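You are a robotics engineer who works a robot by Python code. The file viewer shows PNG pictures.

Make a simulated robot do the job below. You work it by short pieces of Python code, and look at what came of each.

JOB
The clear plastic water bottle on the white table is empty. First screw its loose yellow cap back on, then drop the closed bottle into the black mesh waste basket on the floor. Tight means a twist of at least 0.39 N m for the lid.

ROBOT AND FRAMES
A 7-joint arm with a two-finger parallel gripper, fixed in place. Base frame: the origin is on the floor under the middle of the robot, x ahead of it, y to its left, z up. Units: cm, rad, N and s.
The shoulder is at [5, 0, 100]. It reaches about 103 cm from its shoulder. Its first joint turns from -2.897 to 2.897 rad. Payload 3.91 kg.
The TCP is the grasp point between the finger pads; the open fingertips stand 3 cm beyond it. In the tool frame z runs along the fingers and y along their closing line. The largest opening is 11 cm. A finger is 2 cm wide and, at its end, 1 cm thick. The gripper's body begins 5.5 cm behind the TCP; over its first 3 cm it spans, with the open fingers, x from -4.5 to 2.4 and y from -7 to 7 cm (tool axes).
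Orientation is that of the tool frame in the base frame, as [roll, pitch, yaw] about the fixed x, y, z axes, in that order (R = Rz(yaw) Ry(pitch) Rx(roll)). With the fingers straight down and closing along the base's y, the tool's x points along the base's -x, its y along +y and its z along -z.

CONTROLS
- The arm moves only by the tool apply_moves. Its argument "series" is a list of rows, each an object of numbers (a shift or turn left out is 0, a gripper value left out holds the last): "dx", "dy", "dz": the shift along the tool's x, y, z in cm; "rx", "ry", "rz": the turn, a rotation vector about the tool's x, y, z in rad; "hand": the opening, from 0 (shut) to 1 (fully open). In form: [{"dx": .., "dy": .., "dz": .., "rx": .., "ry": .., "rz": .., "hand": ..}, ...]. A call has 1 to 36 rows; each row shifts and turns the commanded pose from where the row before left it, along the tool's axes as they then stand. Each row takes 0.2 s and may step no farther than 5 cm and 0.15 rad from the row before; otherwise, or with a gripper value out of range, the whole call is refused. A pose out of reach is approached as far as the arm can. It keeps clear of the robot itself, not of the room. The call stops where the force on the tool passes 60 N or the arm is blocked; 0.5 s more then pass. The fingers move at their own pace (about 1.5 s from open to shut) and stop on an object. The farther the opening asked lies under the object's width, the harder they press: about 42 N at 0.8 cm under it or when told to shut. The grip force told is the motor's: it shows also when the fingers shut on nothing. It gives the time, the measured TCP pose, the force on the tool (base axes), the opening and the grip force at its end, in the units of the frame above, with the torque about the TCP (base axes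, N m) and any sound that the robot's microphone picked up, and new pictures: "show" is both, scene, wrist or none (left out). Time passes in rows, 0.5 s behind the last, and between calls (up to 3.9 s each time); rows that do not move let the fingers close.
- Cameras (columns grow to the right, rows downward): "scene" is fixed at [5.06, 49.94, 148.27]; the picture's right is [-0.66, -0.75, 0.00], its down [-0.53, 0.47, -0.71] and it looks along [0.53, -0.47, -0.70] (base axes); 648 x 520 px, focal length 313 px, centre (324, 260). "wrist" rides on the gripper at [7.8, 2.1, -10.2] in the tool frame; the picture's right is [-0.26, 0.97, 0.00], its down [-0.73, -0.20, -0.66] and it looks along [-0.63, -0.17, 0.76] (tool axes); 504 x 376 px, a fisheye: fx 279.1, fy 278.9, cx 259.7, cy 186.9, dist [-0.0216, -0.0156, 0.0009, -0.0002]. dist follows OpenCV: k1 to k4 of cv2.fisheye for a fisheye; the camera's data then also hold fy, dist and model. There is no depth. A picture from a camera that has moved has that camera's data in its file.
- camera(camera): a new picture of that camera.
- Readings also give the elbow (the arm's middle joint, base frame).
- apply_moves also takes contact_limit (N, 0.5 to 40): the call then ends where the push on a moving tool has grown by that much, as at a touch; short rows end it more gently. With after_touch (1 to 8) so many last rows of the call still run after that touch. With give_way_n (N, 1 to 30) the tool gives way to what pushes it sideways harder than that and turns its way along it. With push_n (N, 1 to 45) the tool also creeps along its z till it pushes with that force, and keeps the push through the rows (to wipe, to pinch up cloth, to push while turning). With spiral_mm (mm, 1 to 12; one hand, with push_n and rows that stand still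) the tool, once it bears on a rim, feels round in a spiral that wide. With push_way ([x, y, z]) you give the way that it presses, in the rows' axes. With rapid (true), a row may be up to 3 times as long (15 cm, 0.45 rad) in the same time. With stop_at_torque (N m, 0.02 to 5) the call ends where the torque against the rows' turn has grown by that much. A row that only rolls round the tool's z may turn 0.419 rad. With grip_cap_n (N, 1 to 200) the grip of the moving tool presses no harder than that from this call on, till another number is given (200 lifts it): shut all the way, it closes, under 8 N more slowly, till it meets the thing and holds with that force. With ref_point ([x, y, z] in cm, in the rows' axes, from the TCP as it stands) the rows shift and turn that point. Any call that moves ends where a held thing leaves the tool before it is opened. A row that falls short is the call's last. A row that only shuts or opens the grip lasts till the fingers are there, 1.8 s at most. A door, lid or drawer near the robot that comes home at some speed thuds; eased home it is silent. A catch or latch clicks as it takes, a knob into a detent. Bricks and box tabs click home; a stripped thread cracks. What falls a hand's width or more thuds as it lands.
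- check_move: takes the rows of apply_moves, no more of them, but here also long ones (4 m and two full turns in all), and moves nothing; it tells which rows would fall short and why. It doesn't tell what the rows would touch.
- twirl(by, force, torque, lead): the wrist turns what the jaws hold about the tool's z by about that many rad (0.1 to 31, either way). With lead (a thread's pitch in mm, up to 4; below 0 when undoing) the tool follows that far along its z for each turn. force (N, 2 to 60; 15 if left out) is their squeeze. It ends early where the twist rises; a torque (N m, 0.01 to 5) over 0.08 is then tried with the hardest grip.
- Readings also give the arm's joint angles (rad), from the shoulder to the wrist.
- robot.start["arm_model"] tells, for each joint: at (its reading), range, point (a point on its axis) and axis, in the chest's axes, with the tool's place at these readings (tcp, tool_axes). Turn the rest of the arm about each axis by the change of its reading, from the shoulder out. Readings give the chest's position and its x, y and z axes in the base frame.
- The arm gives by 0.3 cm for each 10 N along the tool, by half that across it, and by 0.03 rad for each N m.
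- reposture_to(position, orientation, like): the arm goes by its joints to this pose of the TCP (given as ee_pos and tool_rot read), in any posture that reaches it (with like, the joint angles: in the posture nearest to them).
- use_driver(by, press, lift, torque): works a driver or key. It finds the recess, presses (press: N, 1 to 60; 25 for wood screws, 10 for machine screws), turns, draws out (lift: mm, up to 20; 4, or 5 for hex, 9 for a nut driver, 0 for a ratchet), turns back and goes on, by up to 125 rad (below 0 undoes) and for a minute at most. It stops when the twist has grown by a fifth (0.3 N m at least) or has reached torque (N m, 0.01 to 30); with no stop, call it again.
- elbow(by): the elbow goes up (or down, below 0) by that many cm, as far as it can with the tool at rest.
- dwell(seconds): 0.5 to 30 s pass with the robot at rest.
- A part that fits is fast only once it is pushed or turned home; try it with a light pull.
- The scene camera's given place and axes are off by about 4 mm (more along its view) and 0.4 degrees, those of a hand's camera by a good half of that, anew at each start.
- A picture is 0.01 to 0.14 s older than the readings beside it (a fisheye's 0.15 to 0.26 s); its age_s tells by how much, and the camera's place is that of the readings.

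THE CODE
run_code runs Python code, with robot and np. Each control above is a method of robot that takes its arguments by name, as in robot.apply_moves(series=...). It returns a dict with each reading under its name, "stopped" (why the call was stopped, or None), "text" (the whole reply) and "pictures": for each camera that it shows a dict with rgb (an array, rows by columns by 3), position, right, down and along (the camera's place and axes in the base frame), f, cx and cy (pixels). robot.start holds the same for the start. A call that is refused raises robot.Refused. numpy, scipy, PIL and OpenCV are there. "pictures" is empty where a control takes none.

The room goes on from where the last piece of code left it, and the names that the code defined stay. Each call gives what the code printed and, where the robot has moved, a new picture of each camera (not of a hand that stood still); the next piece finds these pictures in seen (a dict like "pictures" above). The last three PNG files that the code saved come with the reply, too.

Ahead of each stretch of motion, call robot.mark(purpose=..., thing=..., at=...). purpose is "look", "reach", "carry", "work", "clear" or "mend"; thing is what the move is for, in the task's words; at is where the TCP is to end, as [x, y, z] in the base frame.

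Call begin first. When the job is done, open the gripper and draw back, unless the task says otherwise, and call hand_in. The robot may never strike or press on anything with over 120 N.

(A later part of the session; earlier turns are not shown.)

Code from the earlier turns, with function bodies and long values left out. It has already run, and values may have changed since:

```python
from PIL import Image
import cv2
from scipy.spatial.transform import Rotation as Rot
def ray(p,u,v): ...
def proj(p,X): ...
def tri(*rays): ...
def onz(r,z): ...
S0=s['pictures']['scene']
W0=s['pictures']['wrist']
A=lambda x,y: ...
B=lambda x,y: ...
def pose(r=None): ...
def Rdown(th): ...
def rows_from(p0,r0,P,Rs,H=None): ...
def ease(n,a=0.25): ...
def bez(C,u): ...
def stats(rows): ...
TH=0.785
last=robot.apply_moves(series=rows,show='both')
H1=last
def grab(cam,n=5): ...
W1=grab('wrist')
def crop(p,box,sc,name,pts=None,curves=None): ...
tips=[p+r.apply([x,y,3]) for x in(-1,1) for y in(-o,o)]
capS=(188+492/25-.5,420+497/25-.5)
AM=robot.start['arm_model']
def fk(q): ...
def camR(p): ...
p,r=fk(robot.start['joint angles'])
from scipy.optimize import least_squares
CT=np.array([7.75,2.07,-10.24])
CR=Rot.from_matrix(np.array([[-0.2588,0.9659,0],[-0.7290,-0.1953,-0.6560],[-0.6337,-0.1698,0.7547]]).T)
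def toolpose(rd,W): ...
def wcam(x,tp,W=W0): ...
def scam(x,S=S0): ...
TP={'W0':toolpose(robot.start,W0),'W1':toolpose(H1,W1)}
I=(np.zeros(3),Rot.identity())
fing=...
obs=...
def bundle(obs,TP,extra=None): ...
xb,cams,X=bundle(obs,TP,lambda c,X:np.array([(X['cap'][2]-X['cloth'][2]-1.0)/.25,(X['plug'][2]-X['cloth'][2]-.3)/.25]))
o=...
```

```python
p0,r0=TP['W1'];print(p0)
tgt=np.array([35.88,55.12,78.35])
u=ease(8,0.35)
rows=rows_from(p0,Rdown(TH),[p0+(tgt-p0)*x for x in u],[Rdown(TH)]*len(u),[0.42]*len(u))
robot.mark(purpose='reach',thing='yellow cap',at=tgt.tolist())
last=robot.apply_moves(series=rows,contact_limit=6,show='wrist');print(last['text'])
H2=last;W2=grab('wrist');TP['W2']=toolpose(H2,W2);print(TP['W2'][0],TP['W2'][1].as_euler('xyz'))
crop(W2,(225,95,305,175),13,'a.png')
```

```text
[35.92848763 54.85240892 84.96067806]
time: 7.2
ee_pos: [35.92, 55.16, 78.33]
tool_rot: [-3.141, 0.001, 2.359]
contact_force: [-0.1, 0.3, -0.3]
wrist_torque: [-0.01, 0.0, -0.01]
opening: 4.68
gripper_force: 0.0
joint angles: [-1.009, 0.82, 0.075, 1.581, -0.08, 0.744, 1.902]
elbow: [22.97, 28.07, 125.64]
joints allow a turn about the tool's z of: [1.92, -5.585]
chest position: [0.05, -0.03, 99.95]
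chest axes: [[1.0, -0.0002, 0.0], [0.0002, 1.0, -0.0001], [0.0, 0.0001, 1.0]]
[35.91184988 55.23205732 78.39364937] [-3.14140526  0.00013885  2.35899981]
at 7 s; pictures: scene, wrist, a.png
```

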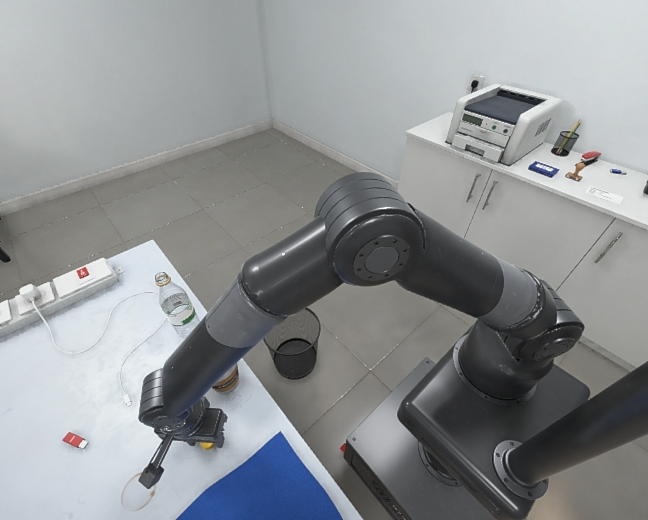

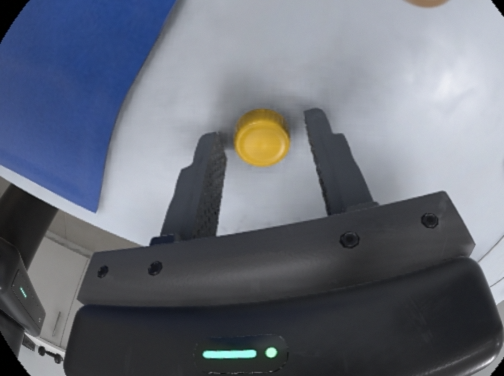

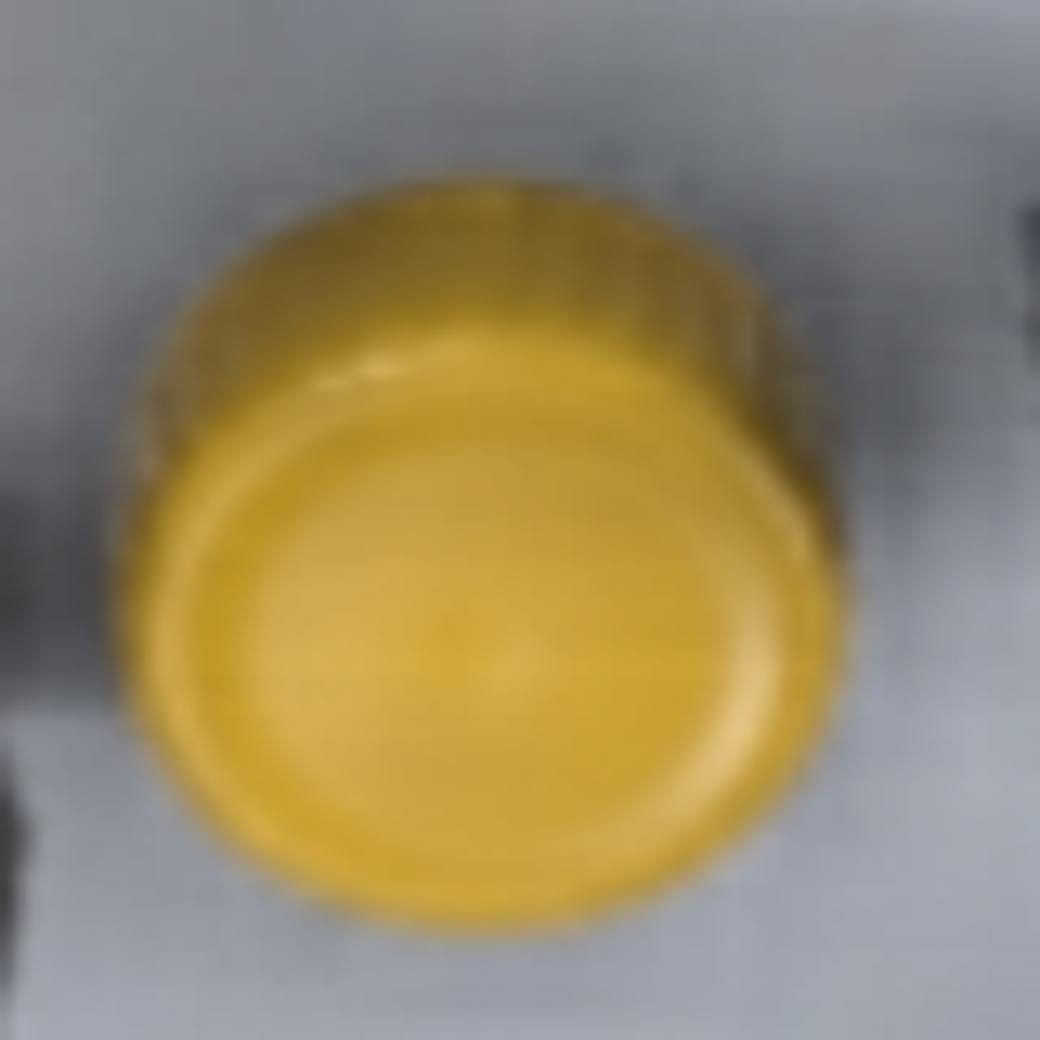

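```python
C2=lambda a,b:(225+a/13-.5,95+b/13-.5)
obs['cap']['W2']=C2(485,645);obs['cloth']['W2']=(96.5,212)
crop(W2,(80,195,112,227),20,'a.png',[obs['cloth']['W2']]);crop(W1,(106,145,138,177),20,'b.png',[obs['cloth']['W1']])
ex=lambda c,X:np.array([(X['cap'][2]-X['cloth'][2]-1.1)/.25,(X['plug'][2]-X['cloth'][2]-.3)/.25])
xb,cams,X=bundle(obs,TP,ex)
p,r=TP['W2']
for z in (75.8,76,76.3):
    e=[onz(ray(cams['W2'],*C2(*uv)),z) for uv in[(118,620),(850,620),(485,315),(485,935)]]
    o,d=ray(cams['W2'],*C2(485,175));c=onz(ray(cams['W2'],*obs['cap']['W2']),z);Rr=np.linalg.norm(e[0]-e[1])/2
    print(z,2*Rr,np.linalg.norm(e[2]-e[3]),'in tool',r.inv().apply(c-p).round(2),'bottom z',o[2]+d[2]*(np.linalg.norm(c[:2]-o[:2])-Rr)/np.linalg.norm(d[:2]))
```

```text
cost 9.917141973618085 [-0.0983 -0.2214 -0.0716 -0.003   0.0009  0.0002 -0.0155  0.053   0.3378
 -0.0022 -0.0028 -0.0037  0.1465  0.0091]
mouth [64.65 46.13 95.88] [0.18 0.18 0.26]
plug [56.08 65.01 75.19] [0.19 0.09 0.2 ]
cap [35.96 55.   75.94] [0.07 0.1  0.23]
cloth [27.55 42.48 75.04] [0.07 0.17 0.17]
usb [54.79 76.11 75.31] [0.25 0.19 0.39]
75.8 3.069461134028814 3.096394545693351 in tool [-0.28 -0.15  2.59] bottom z 74.39827539143427
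76 3.0219059196022853 3.0484220514541693 in tool [-0.16 -0.12  2.39] bottom z 74.61999233503336
76.3 2.9505730979624927 2.97646331009541 in tool [ 0.03 -0.08  2.09] bottom z 74.95256775043198
at 7 s; pictures: a.png, b.png
```

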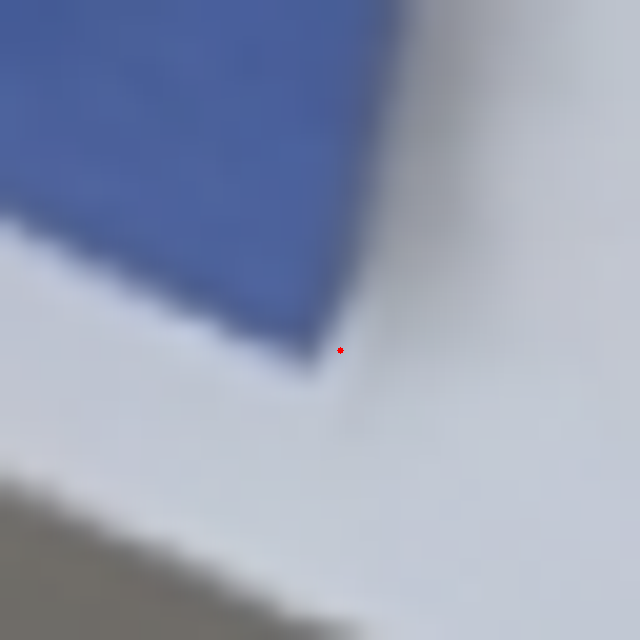

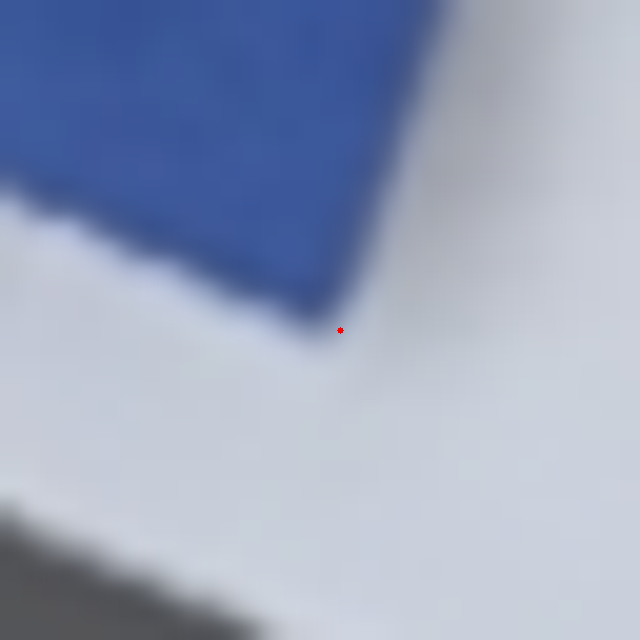

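```python
obs['cloth']['W2']=(95.2,213.6);obs['cloth']['W1']=(121.7,161.4)
xb,cams,X=bundle(obs,TP,ex)
robot.mark(purpose='reach',thing='yellow cap',at=[35.93,55.07,78.1])
last=robot.apply_moves(series=[dict(dx=-0.04,dy=-0.035,dz=0.1)]*3,contact_limit=3);print(last['text'])
if last['stopped'] is None and abs(last['contact_force'][2])<2:
    last=robot.apply_moves(series=[dict(hand=0.0),{}],show='wrist');print(last['text'])
H3=last;W3=grab('wrist');TP3=toolpose(H3,W3);print(TP3[0],TP3[1].as_euler('xyz'))
crop(W3,(225,95,305,175),13,'a.png')
```

```text
cost 11.08941532090582 [-0.1019 -0.2368 -0.0795 -0.0024  0.0017  0.0003 -0.0357  0.061   0.377
 -0.0024 -0.0032 -0.0039  0.1472  0.01  ]
mouth [64.64 46.16 95.88] [0.18 0.18 0.26]
plug [56.01 65.02 75.29] [0.19 0.09 0.2 ]
cap [35.94 55.03 75.99] [0.07 0.1  0.23]
cloth [27.53 42.53 75.22] [0.07 0.17 0.17]
usb [54.73 76.1  75.4 ] [0.25 0.19 0.39]
time: 8.1
ee_pos: [36.0, 55.12, 78.06]
tool_rot: [-3.141, 0.001, 2.359]
contact_force: [0.2, -0.5, 0.5]
wrist_torque: [-0.03, -0.01, 0.0]
opening: 4.68
gripper_force: 0.2
joint angles: [-1.007, 0.822, 0.073, 1.587, -0.08, 0.737, 1.901]
elbow: [22.97, 28.07, 125.64]
joints allow a turn about the tool's z of: [1.92, -5.585]
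chest position: [0.06, -0.03, 99.95]
chest axes: [[1.0, -0.0002, -0.0001], [0.0002, 1.0, -0.0001], [0.0001, 0.0001, 1.0]]
time: 9.2
ee_pos: [36.02, 55.14, 78.03]
tool_rot: [-3.141, 0.001, 2.359]
contact_force: [0.4, 0.4, 1.6]
mean force: [0.07, 0.07, 0.37]
wrist_torque: [-0.02, -0.04, 0.0]
opening: 3.01
gripper_force: 42.0
joint angles: [-1.007, 0.824, 0.073, 1.585, -0.08, 0.737, 1.901]
elbow: [22.7, 28.45, 125.51]
joints allow a turn about the tool's z of: [1.92, -5.585]
chest position: [0.05, -0.03, 99.95]
chest axes: [[1.0, -0.0002, 0.0], [0.0002, 1.0, -0.0001], [0.0, 0.0001, 1.0]]
[36.03274678 55.10702766 78.05213968] [-3.1411127   0.00034314  2.35800151]
at 9 s; pictures: scene, wrist, a.png
```

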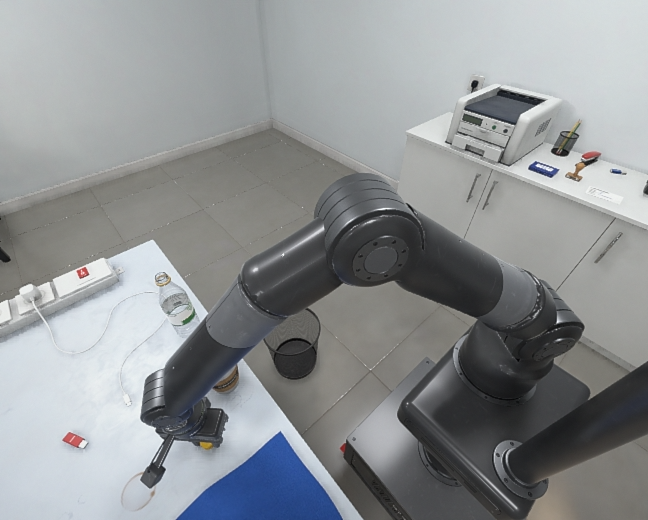

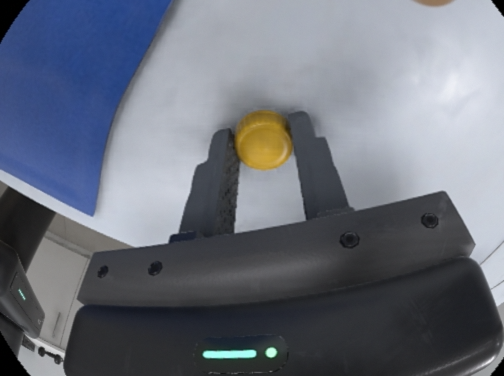

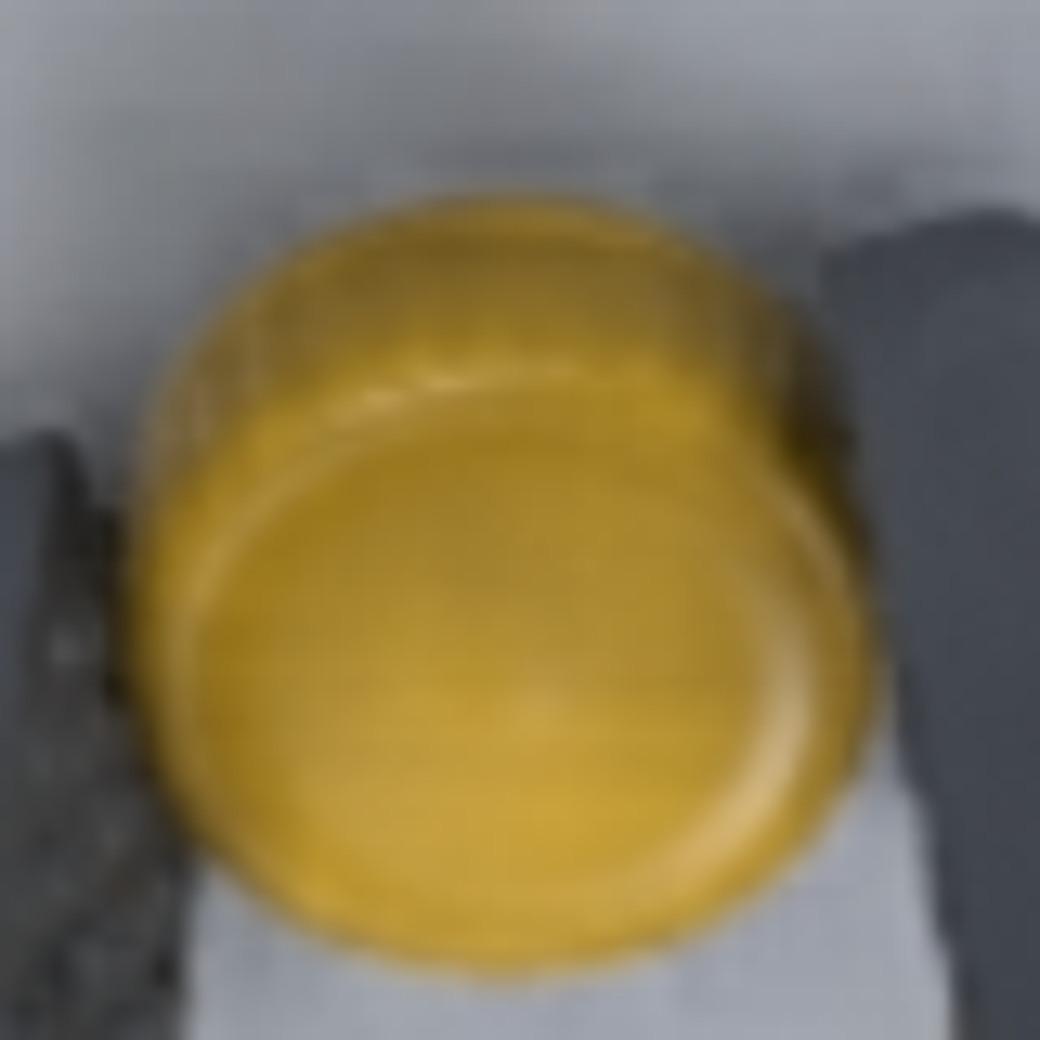

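```python
p0=TP3[0]
u=ease(36,0.2)
tgt=np.array([64.62,46.14,105.0])
P=bez([p0,(36,55.1,106),(44,52.6,111),(64.62,46.14,112),tgt],u)
TH2=-3.4
Rs=[Rdown(TH+(TH2-TH)*x) for x in u]
rows=rows_from(p0,Rdown(TH),P,Rs)
print(stats(rows));print(P[::3].round(1))
ck=robot.check_move(series=rows)['text'];print(ck)
if 'every row' in ck:
    robot.mark(purpose='carry',thing='yellow cap',at=[64.62,46.14,98.8])
    last=robot.apply_moves(series=rows,show='both');print(last['text'])
    H4=last;W4=grab('wrist');S4=grab('scene');TP['W4']=toolpose(H4,W4);print(TP['W4'][0],TP['W4'][1].as_euler('xyz'))
    crop(W4,(215,55,315,175),10,'a.png');crop(S4,(120,220,220,340),10,'b.png')
```

```text
(np.float64(1.7456560395585183), np.float64(0.13594343298729228))
[[ 36.   55.1  78.2]
 [ 36.1  55.1  80.9]
 [ 36.3  55.   85.7]
 [ 36.9  54.8  90.9]
 [ 38.2  54.4  96. ]
 [ 40.3  53.8 100.7]
 [ 43.5  52.7 104.7]
 [ 47.7  51.4 107.5]
 [ 52.5  49.9 109. ]
 [ 57.5  48.4 109.3]
 [ 62.2  46.9 108.2]
 [ 64.5  46.2 105.7]]
every row is in reach
time: 16.8
ee_pos: [64.41, 46.14, 105.16]
tool_rot: [-3.141, 0.001, 0.259]
contact_force: [-0.1, -0.4, -0.8]
wrist_torque: [0.01, 0.0, -0.01]
opening: 3.01
gripper_force: 41.9
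joint angles: [-0.368, 1.009, 0.913, 0.721, -0.735, 1.63, -2.484]
elbow: [38.09, 16.21, 120.35]
joints allow a turn about the tool's z of: [5.76, -0.524]
chest position: [0.06, -0.03, 99.95]
chest axes: [[1.0, -0.0002, -0.0001], [0.0002, 1.0, 0.0], [0.0001, 0.0, 1.0]]
[ 64.46437022  46.15577893 105.1107699 ] [-3.14120434  0.00068193  0.26082607]
at 17 s; pictures: scene, wrist, a.png, b.png
```

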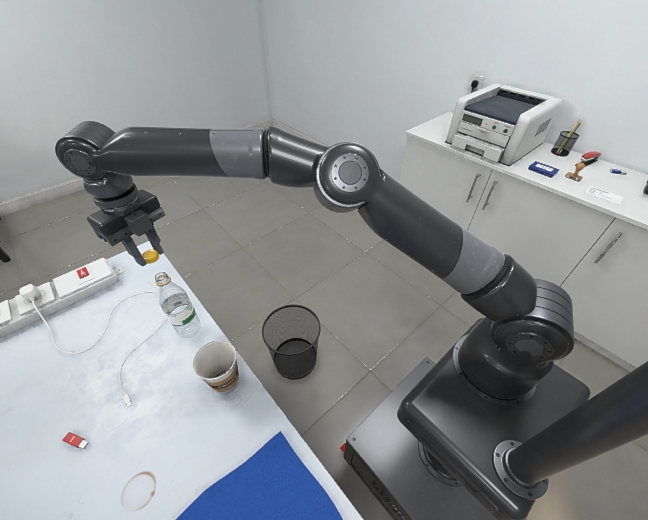

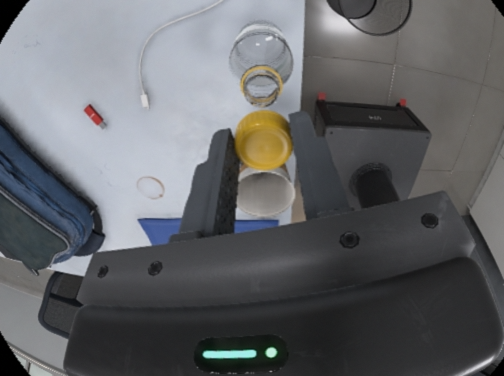

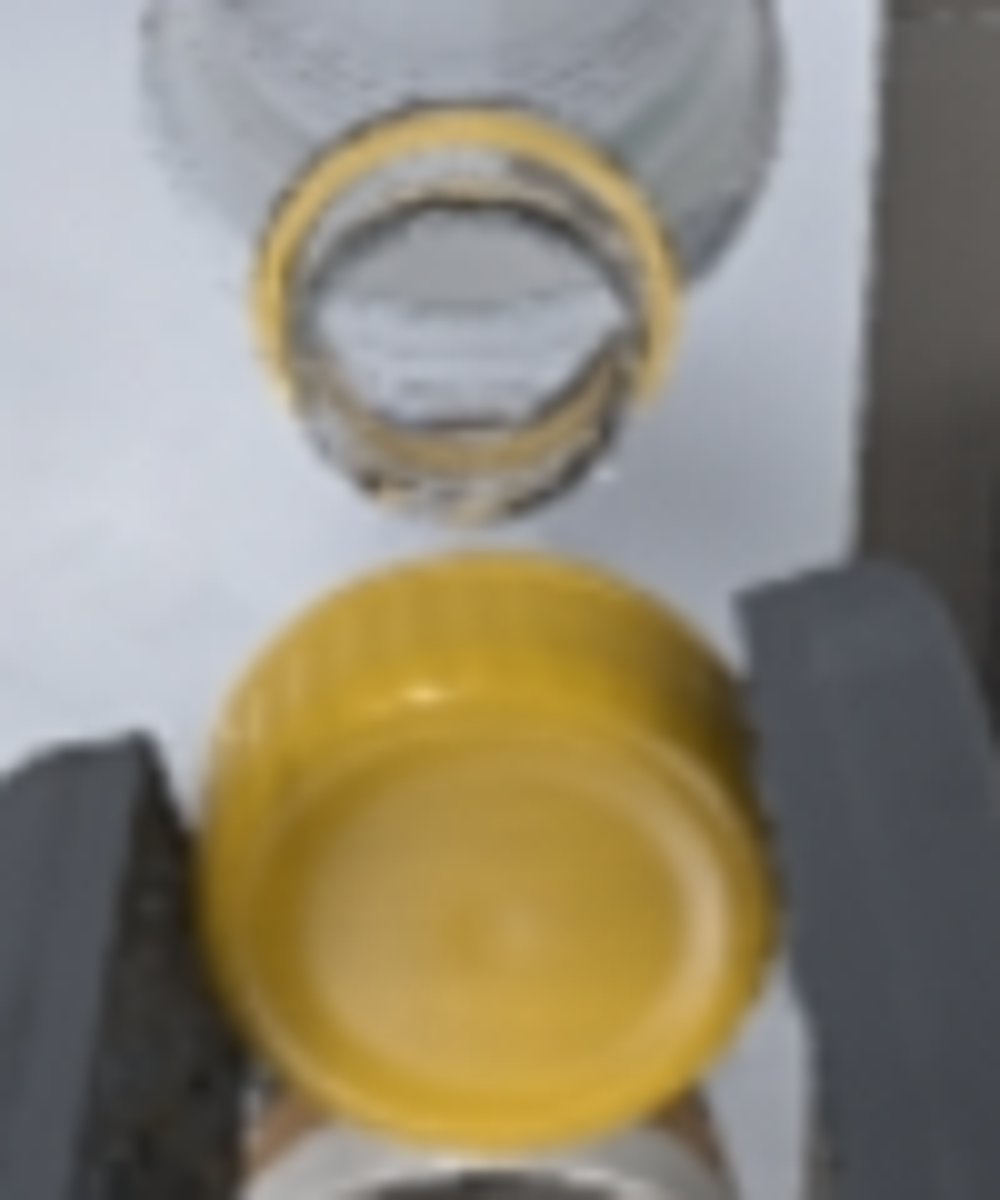

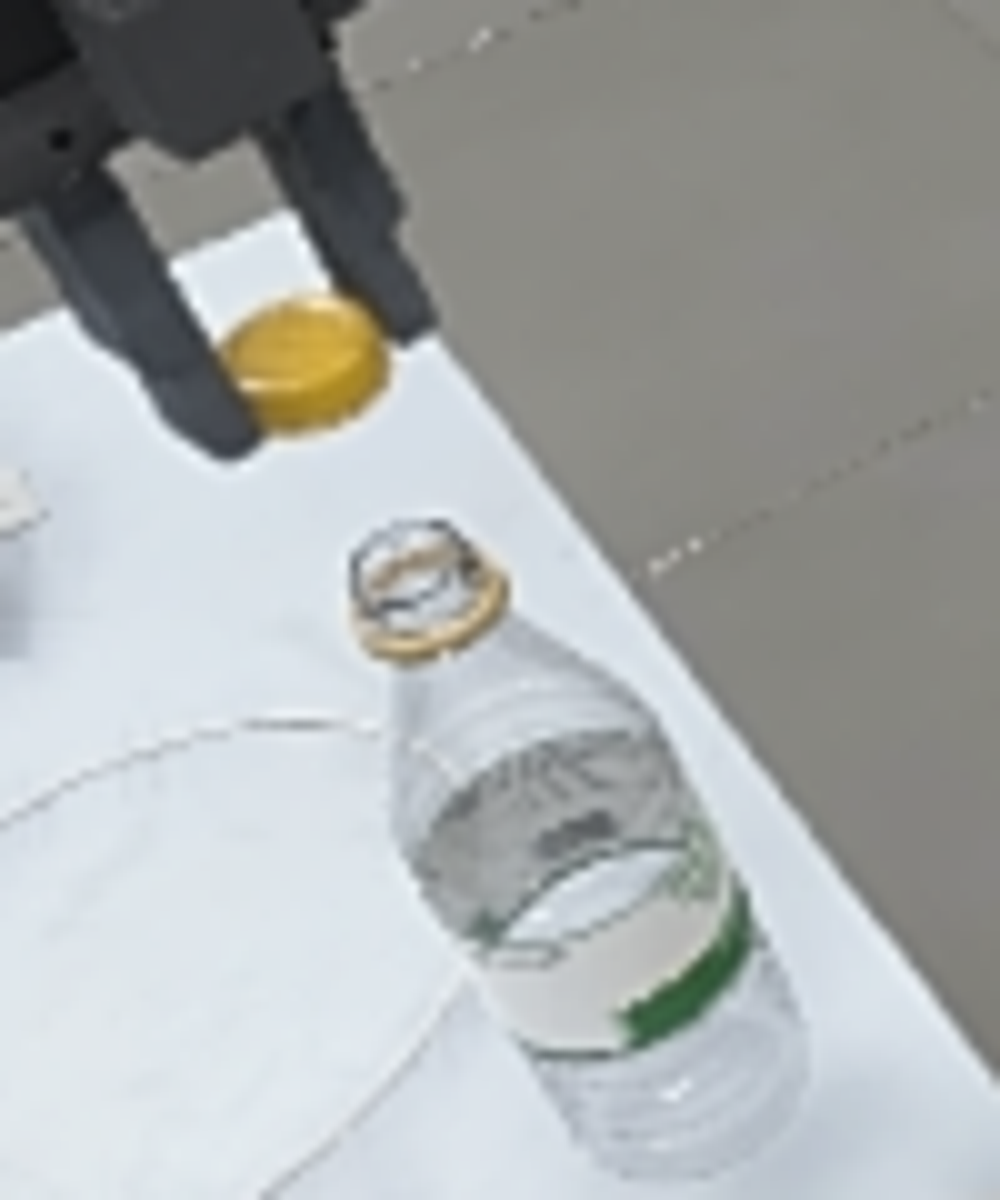

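```python
C4=lambda a,b:(215+a/10-.5,55+b/10-.5);D4=lambda a,b:(120+a/10-.5,220+b/10-.5)
obs['mouth']['W4']=C4(466,362);obs['mouth']['S']=D4(410,563)
obs['ring']={'S':D4(431,603),'W0':B(648,685),'W4':C4(468,310)}
obs['held']={'S':D4(299,346),'W4':C4(492,930)}
obs['cap']['W2']=C2(485,655)
obs['plug']['W4']=(144,101);obs['usb']['W4']=(93,114)
ex2=lambda c,X:np.r_[ex(c,X),(X['ring'][:2]-X['mouth'][:2])/.02]
xb,cams,X=bundle(obs,TP,ex2)
p,r=TP['W4']
print('held in tool',r.inv().apply(X['held']-p),'mouth in tool',r.inv().apply(X['mouth']-p))
def circ(c,R,dz=0):
    a=np.linspace(0,2*np.pi,80);return np.array(c)+np.stack([R*np.cos(a),R*np.sin(a),0*a+dz],1)
cs=[circ(X['mouth'],1.25),circ(X['ring'],1.6),circ(X['held'],1.53,-.1),circ(X['held'],1.53,-1.3)]
crop(W4,(215,55,315,175),10,'a.png',curves=[proj(cams['W4'],c) for c in cs])
crop(S4,(130,240,185,295),20,'b.png',curves=[proj(cams['S'],c) for c in cs])
crop(W4,(70,80,170,140),10,'c.png',[obs['plug']['W4'],obs['usb']['W4']])
```

```text
cost 12.359961645943551 [-0.107  -0.242  -0.0912 -0.0017  0.002   0.0001 -0.1267  0.1259  0.5205
 -0.0025 -0.0034 -0.0045  0.1484  0.0075]
mouth [64.65 46.22 95.8 ] [0.05 0.05 0.13]
plug [55.92 65.04 75.37] [0.09 0.07 0.12]
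cap [35.92 55.06 76.1 ] [0.06 0.09 0.2 ]
cloth [27.54 42.59 75.27] [0.06 0.14 0.15]
usb [54.66 76.05 75.42] [0.1  0.12 0.18]
ring [64.65 46.22 94.62] [0.05 0.05 0.13]
held [ 64.18  46.12 102.92] [0.09 0.05 0.15]
held in tool [-0.2781914  -0.04088704  2.19306475] mouth in tool [ 0.2062818  -0.00636904  9.30827237]
at 17 s; pictures: a.png, b.png, c.png
```

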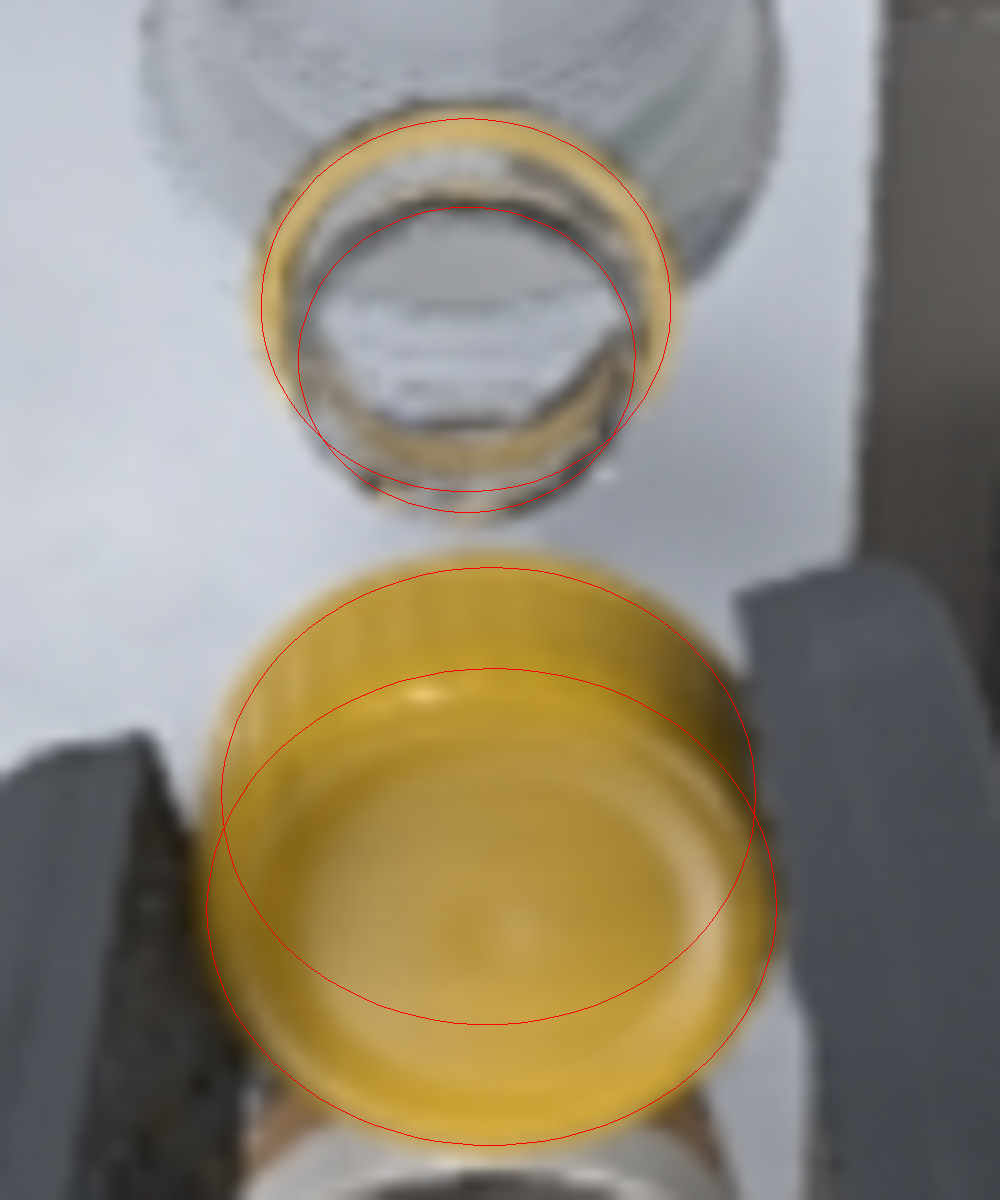

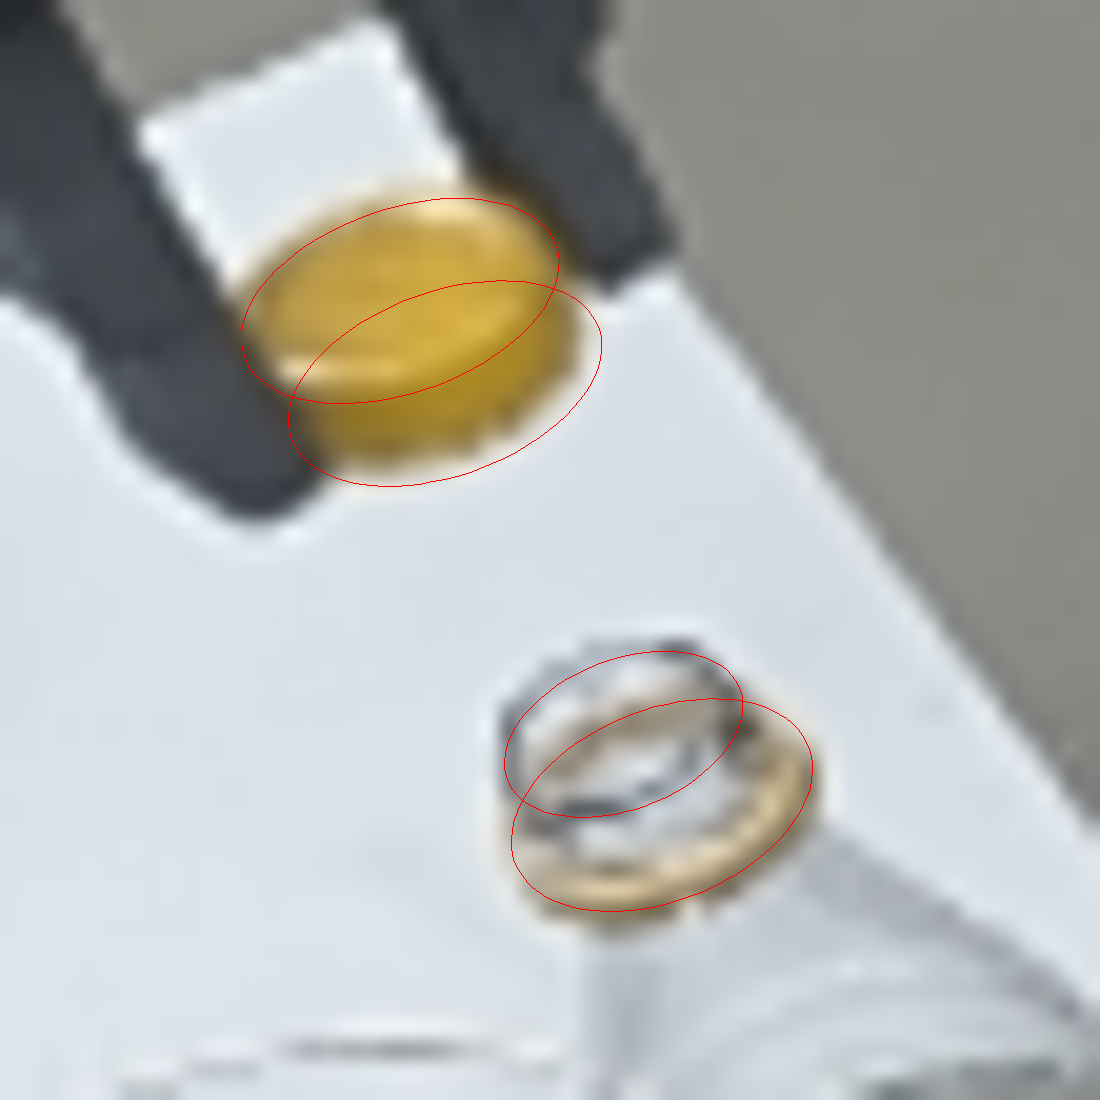

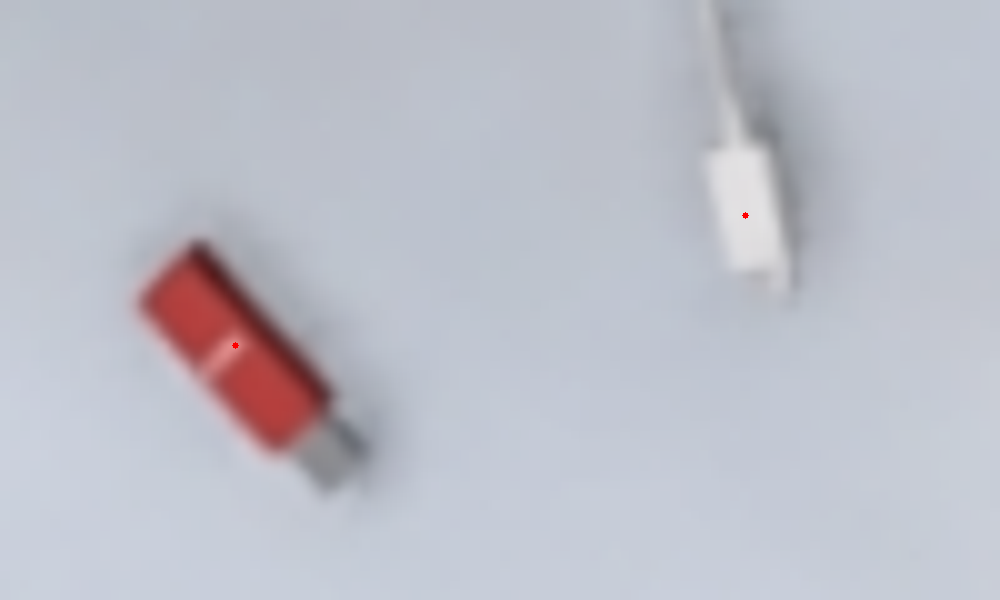

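```python
E4=lambda a,b:(130+a/20-.5,240+b/20-.5)
pw=np.array([C4(*q) for q in [(490,548),(400,562),(320,605),(250,672),(208,770),(198,870),(580,562),(660,604),(720,665),(778,900),(750,1020),(690,1090),(600,1138),(500,1155),(400,1143),(320,1103)]])
ps_=np.array([E4(*q) for q in [(450,190),(380,198),(310,230),(255,282),(385,468),(450,456),(520,422),(570,370),(580,325)]])
def capmodel(y):
    c=y[:3];R,h,ch=y[3:6]
    return np.vstack([circ(c,R-ch),circ(c,R-.3*ch,-.3*ch),circ(c,R,-ch),circ(c,R,-h)])
def sd(cam,M,pts):
    hull=cv2.convexHull(proj(cam,M).astype(np.float32),returnPoints=False).ravel()
    Q=proj(cam,M)[hull];Q2=np.roll(Q,-1,0);n=(Q2-Q)[:,::-1]*[1,-1];L=np.linalg.norm(n,axis=1);k=L>1e-3;n=n[k]/L[k,None];Q=Q[k]
    n*=np.sign(((Q-Q.mean(0))*n).sum(1))[:,None]
    return ((pts[:,None]-Q[None])*n[None]).sum(2).max(1)
def rs(y):
    M=capmodel(y)
    return np.r_[sd(cams['W4'],M,pw)/.4,sd(cams['S'],M,ps_)/.3,(y[5]-.12)/.05,(proj(cams['W4'],y[:3])[0]-obs['held']['W4'])/.7]
so=least_squares(rs,np.r_[X['held'],1.53,1.25,.12]);print(so.x.round(3),so.cost)
capc=so.x[:3];print('in tool',r.inv().apply(capc-p), 'offset to mouth',X['mouth']-capc)
```

```text
[ 64.296  46.139 103.038   1.574   1.261   0.103] 21.230059466676963
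in tool [-0.1653479  -0.02655057  2.07270946] offset to mouth [ 0.35877265  0.07777865 -7.23582195]
at 17 s; pictures: none, as the robot has not moved
```

```python
p0=TP['W4'][0];d=np.array([0.37,0.07,-5.6])
u=ease(7,0.35)
P=[p0+np.r_[d[:2]*min(1,x/.7),d[2]*x] for x in u]
rows=rows_from(p0,Rdown(TH2),P,[Rdown(TH2)]*len(u))
robot.mark(purpose='carry',thing='yellow cap',at=[64.83,46.23,98.7])
last=robot.apply_moves(series=rows,contact_limit=3);print(last['text'])
H5=last;W5=grab('wrist');S5=grab('scene');TP5=toolpose(H5,W5);print(TP5[0],TP5[1].as_euler('xyz'))
capT=np.array([-0.18,-0.02,2.08])
cc=TP5[0]+TP5[1].apply(capT);print('cap',cc,'mouth',X['mouth'])
cs=[circ(X['ring'],1.65),circ(cc,1.56,-.1),circ(cc,1.56,-1.26)]
crop(W5,(215,65,315,185),10,'a.png',curves=[proj(wcam(xb,TP5),c) for c in cs])
crop(S5,(135,250,190,305),20,'b.png',curves=[proj(cams['S'],c) for c in cs])
```

```text
time: 19.6
ee_pos: [65.09, 46.07, 99.55]
tool_rot: [-3.141, 0.003, 0.257]
contact_force: [-0.6, 0.9, 0.1]
wrist_torque: [-0.04, 0.03, -0.01]
opening: 3.01
gripper_force: 42.0
joint angles: [-0.335, 1.037, 0.894, 0.826, -0.737, 1.52, -2.454]
elbow: [39.4, 15.15, 119.04]
joints allow a turn about the tool's z of: [5.76, -0.524]
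chest position: [0.06, -0.03, 99.95]
chest axes: [[1.0, -0.0002, -0.0001], [0.0002, 1.0, -0.0001], [0.0001, 0.0001, 1.0]]
[65.00323768 46.15519446 99.55649643] [3.14094351 0.00160612 0.25812157]
cap [64.82121039 46.12642601 97.47677567] mouth [64.65496751 46.21698358 95.8023622 ]
at 20 s; pictures: scene, wrist, a.png, b.png
```

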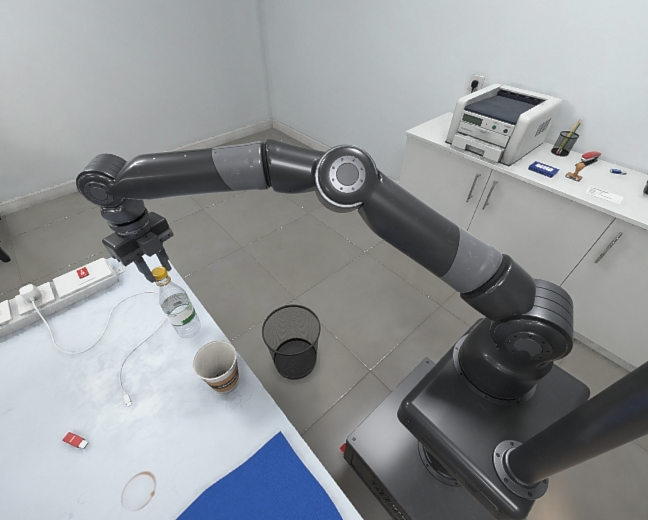

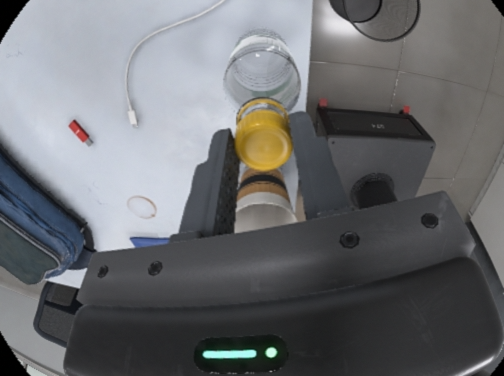

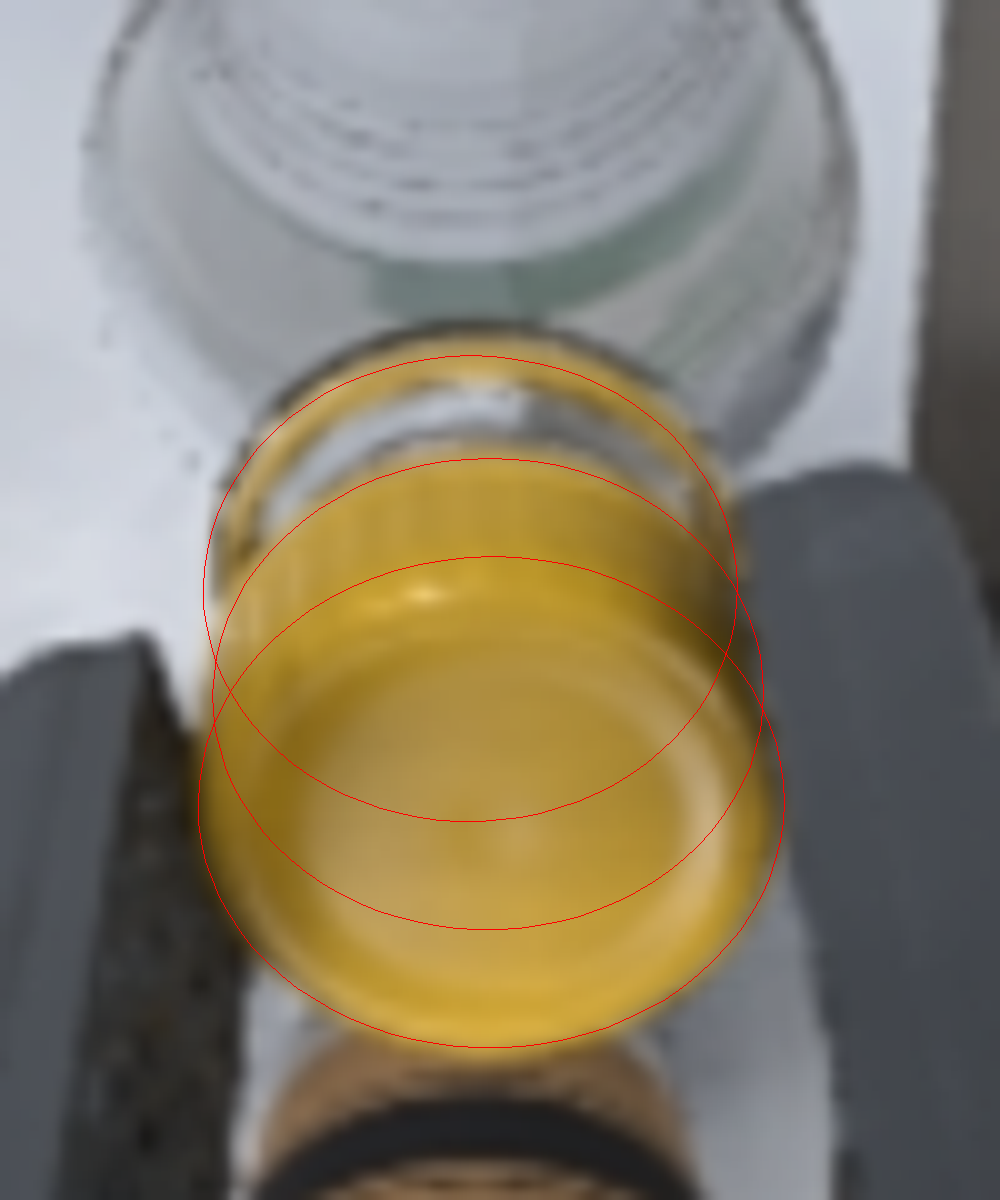

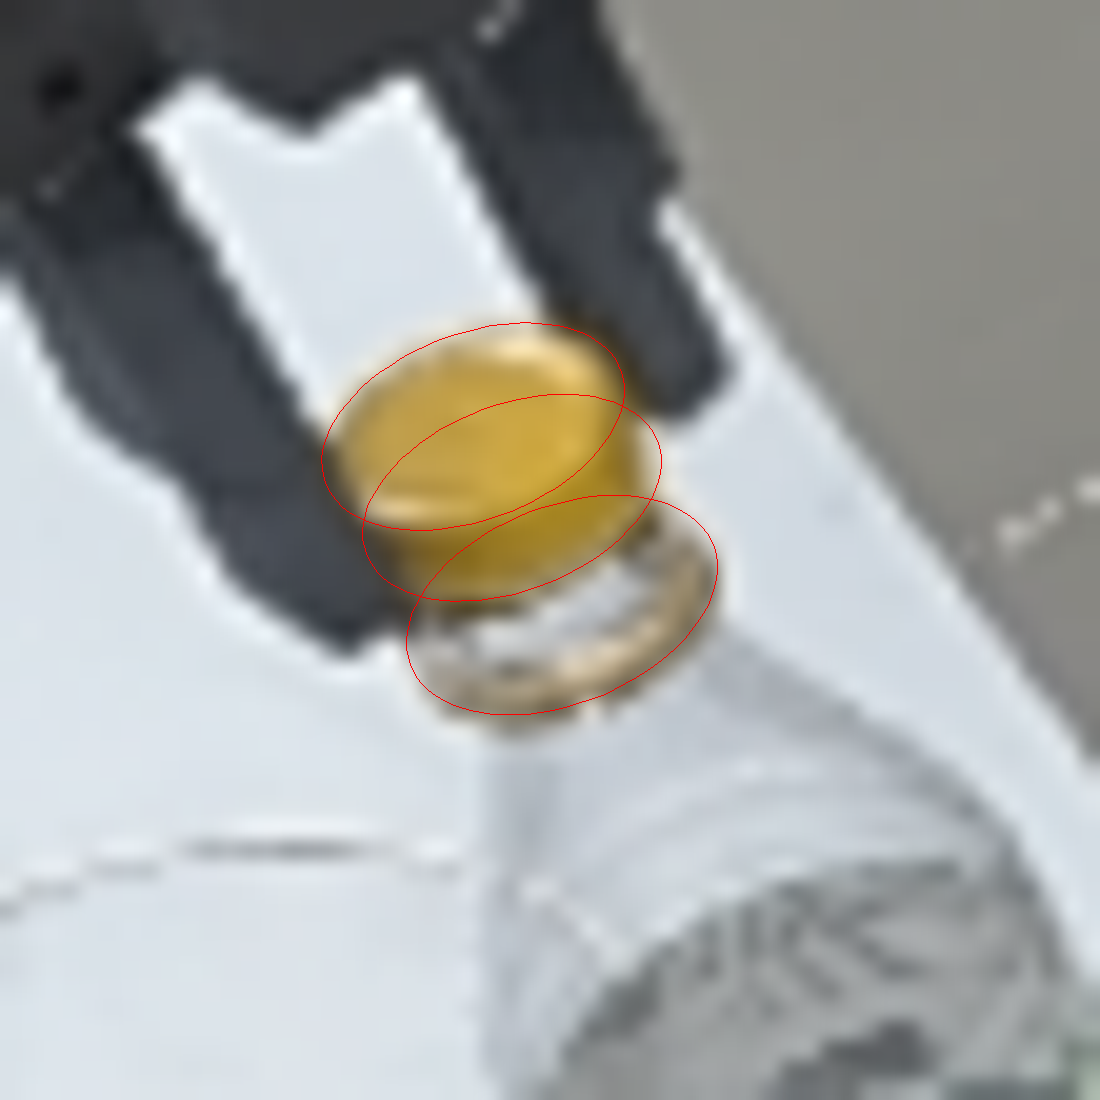

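```python
p0=TP5[0];d=np.array([-0.11,0.05,-1.5]);n=10
P=[p0+np.r_[d[:2]*min(1,(i+1)/2),d[2]*(i+1)/n] for i in range(n)]
rows=rows_from(p0,Rdown(TH2),P,[Rdown(TH2)]*n)
last=robot.apply_moves(series=rows,contact_limit=3);print(last['text'])
def look(tag=''):
    global Wn,Sn,TPn
    Wn=grab('wrist');Sn=grab('scene');TPn=toolpose(last,Wn)
    cc=TPn[0]+TPn[1].apply(capT);print('tcp',TPn[0].round(2),TPn[1].as_euler('xyz').round(4),'cap',cc.round(2))
    crop(Wn,(205,15,325,185),7,'a.png');crop(Sn,(135,250,215,345),12,'b.png')
look();H6=last;W6=Wn;S6=Sn;TP6=TPn
```

```text
time: 21.8
ee_pos: [64.75, 46.27, 98.68]
tool_rot: [-3.141, 0.003, 0.259]
contact_force: [0.1, 0.3, 1.6]
wrist_torque: [0.0, 0.01, 0.0]
opening: 3.01
gripper_force: 41.4
joint angles: [-0.33, 1.038, 0.892, 0.85, -0.737, 1.499, -2.445]
elbow: [39.28, 15.35, 119.26]
joints allow a turn about the tool's z of: [5.76, -0.524]
chest position: [0.06, -0.03, 99.95]
chest axes: [[1.0, -0.0002, -0.0001], [0.0002, 1.0, -0.0001], [0.0001, 0.0001, 1.0]]
stopped in row 8: the force on the tool changed by as much as was asked; the commanded pose now lies on the row's line, as far along as the tool got
tcp [64.77 46.27 98.73] [3.1416 0.001  0.2599] cap [64.59 46.24 96.65]
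at 22 s; pictures: scene, wrist, a.png, b.png
```

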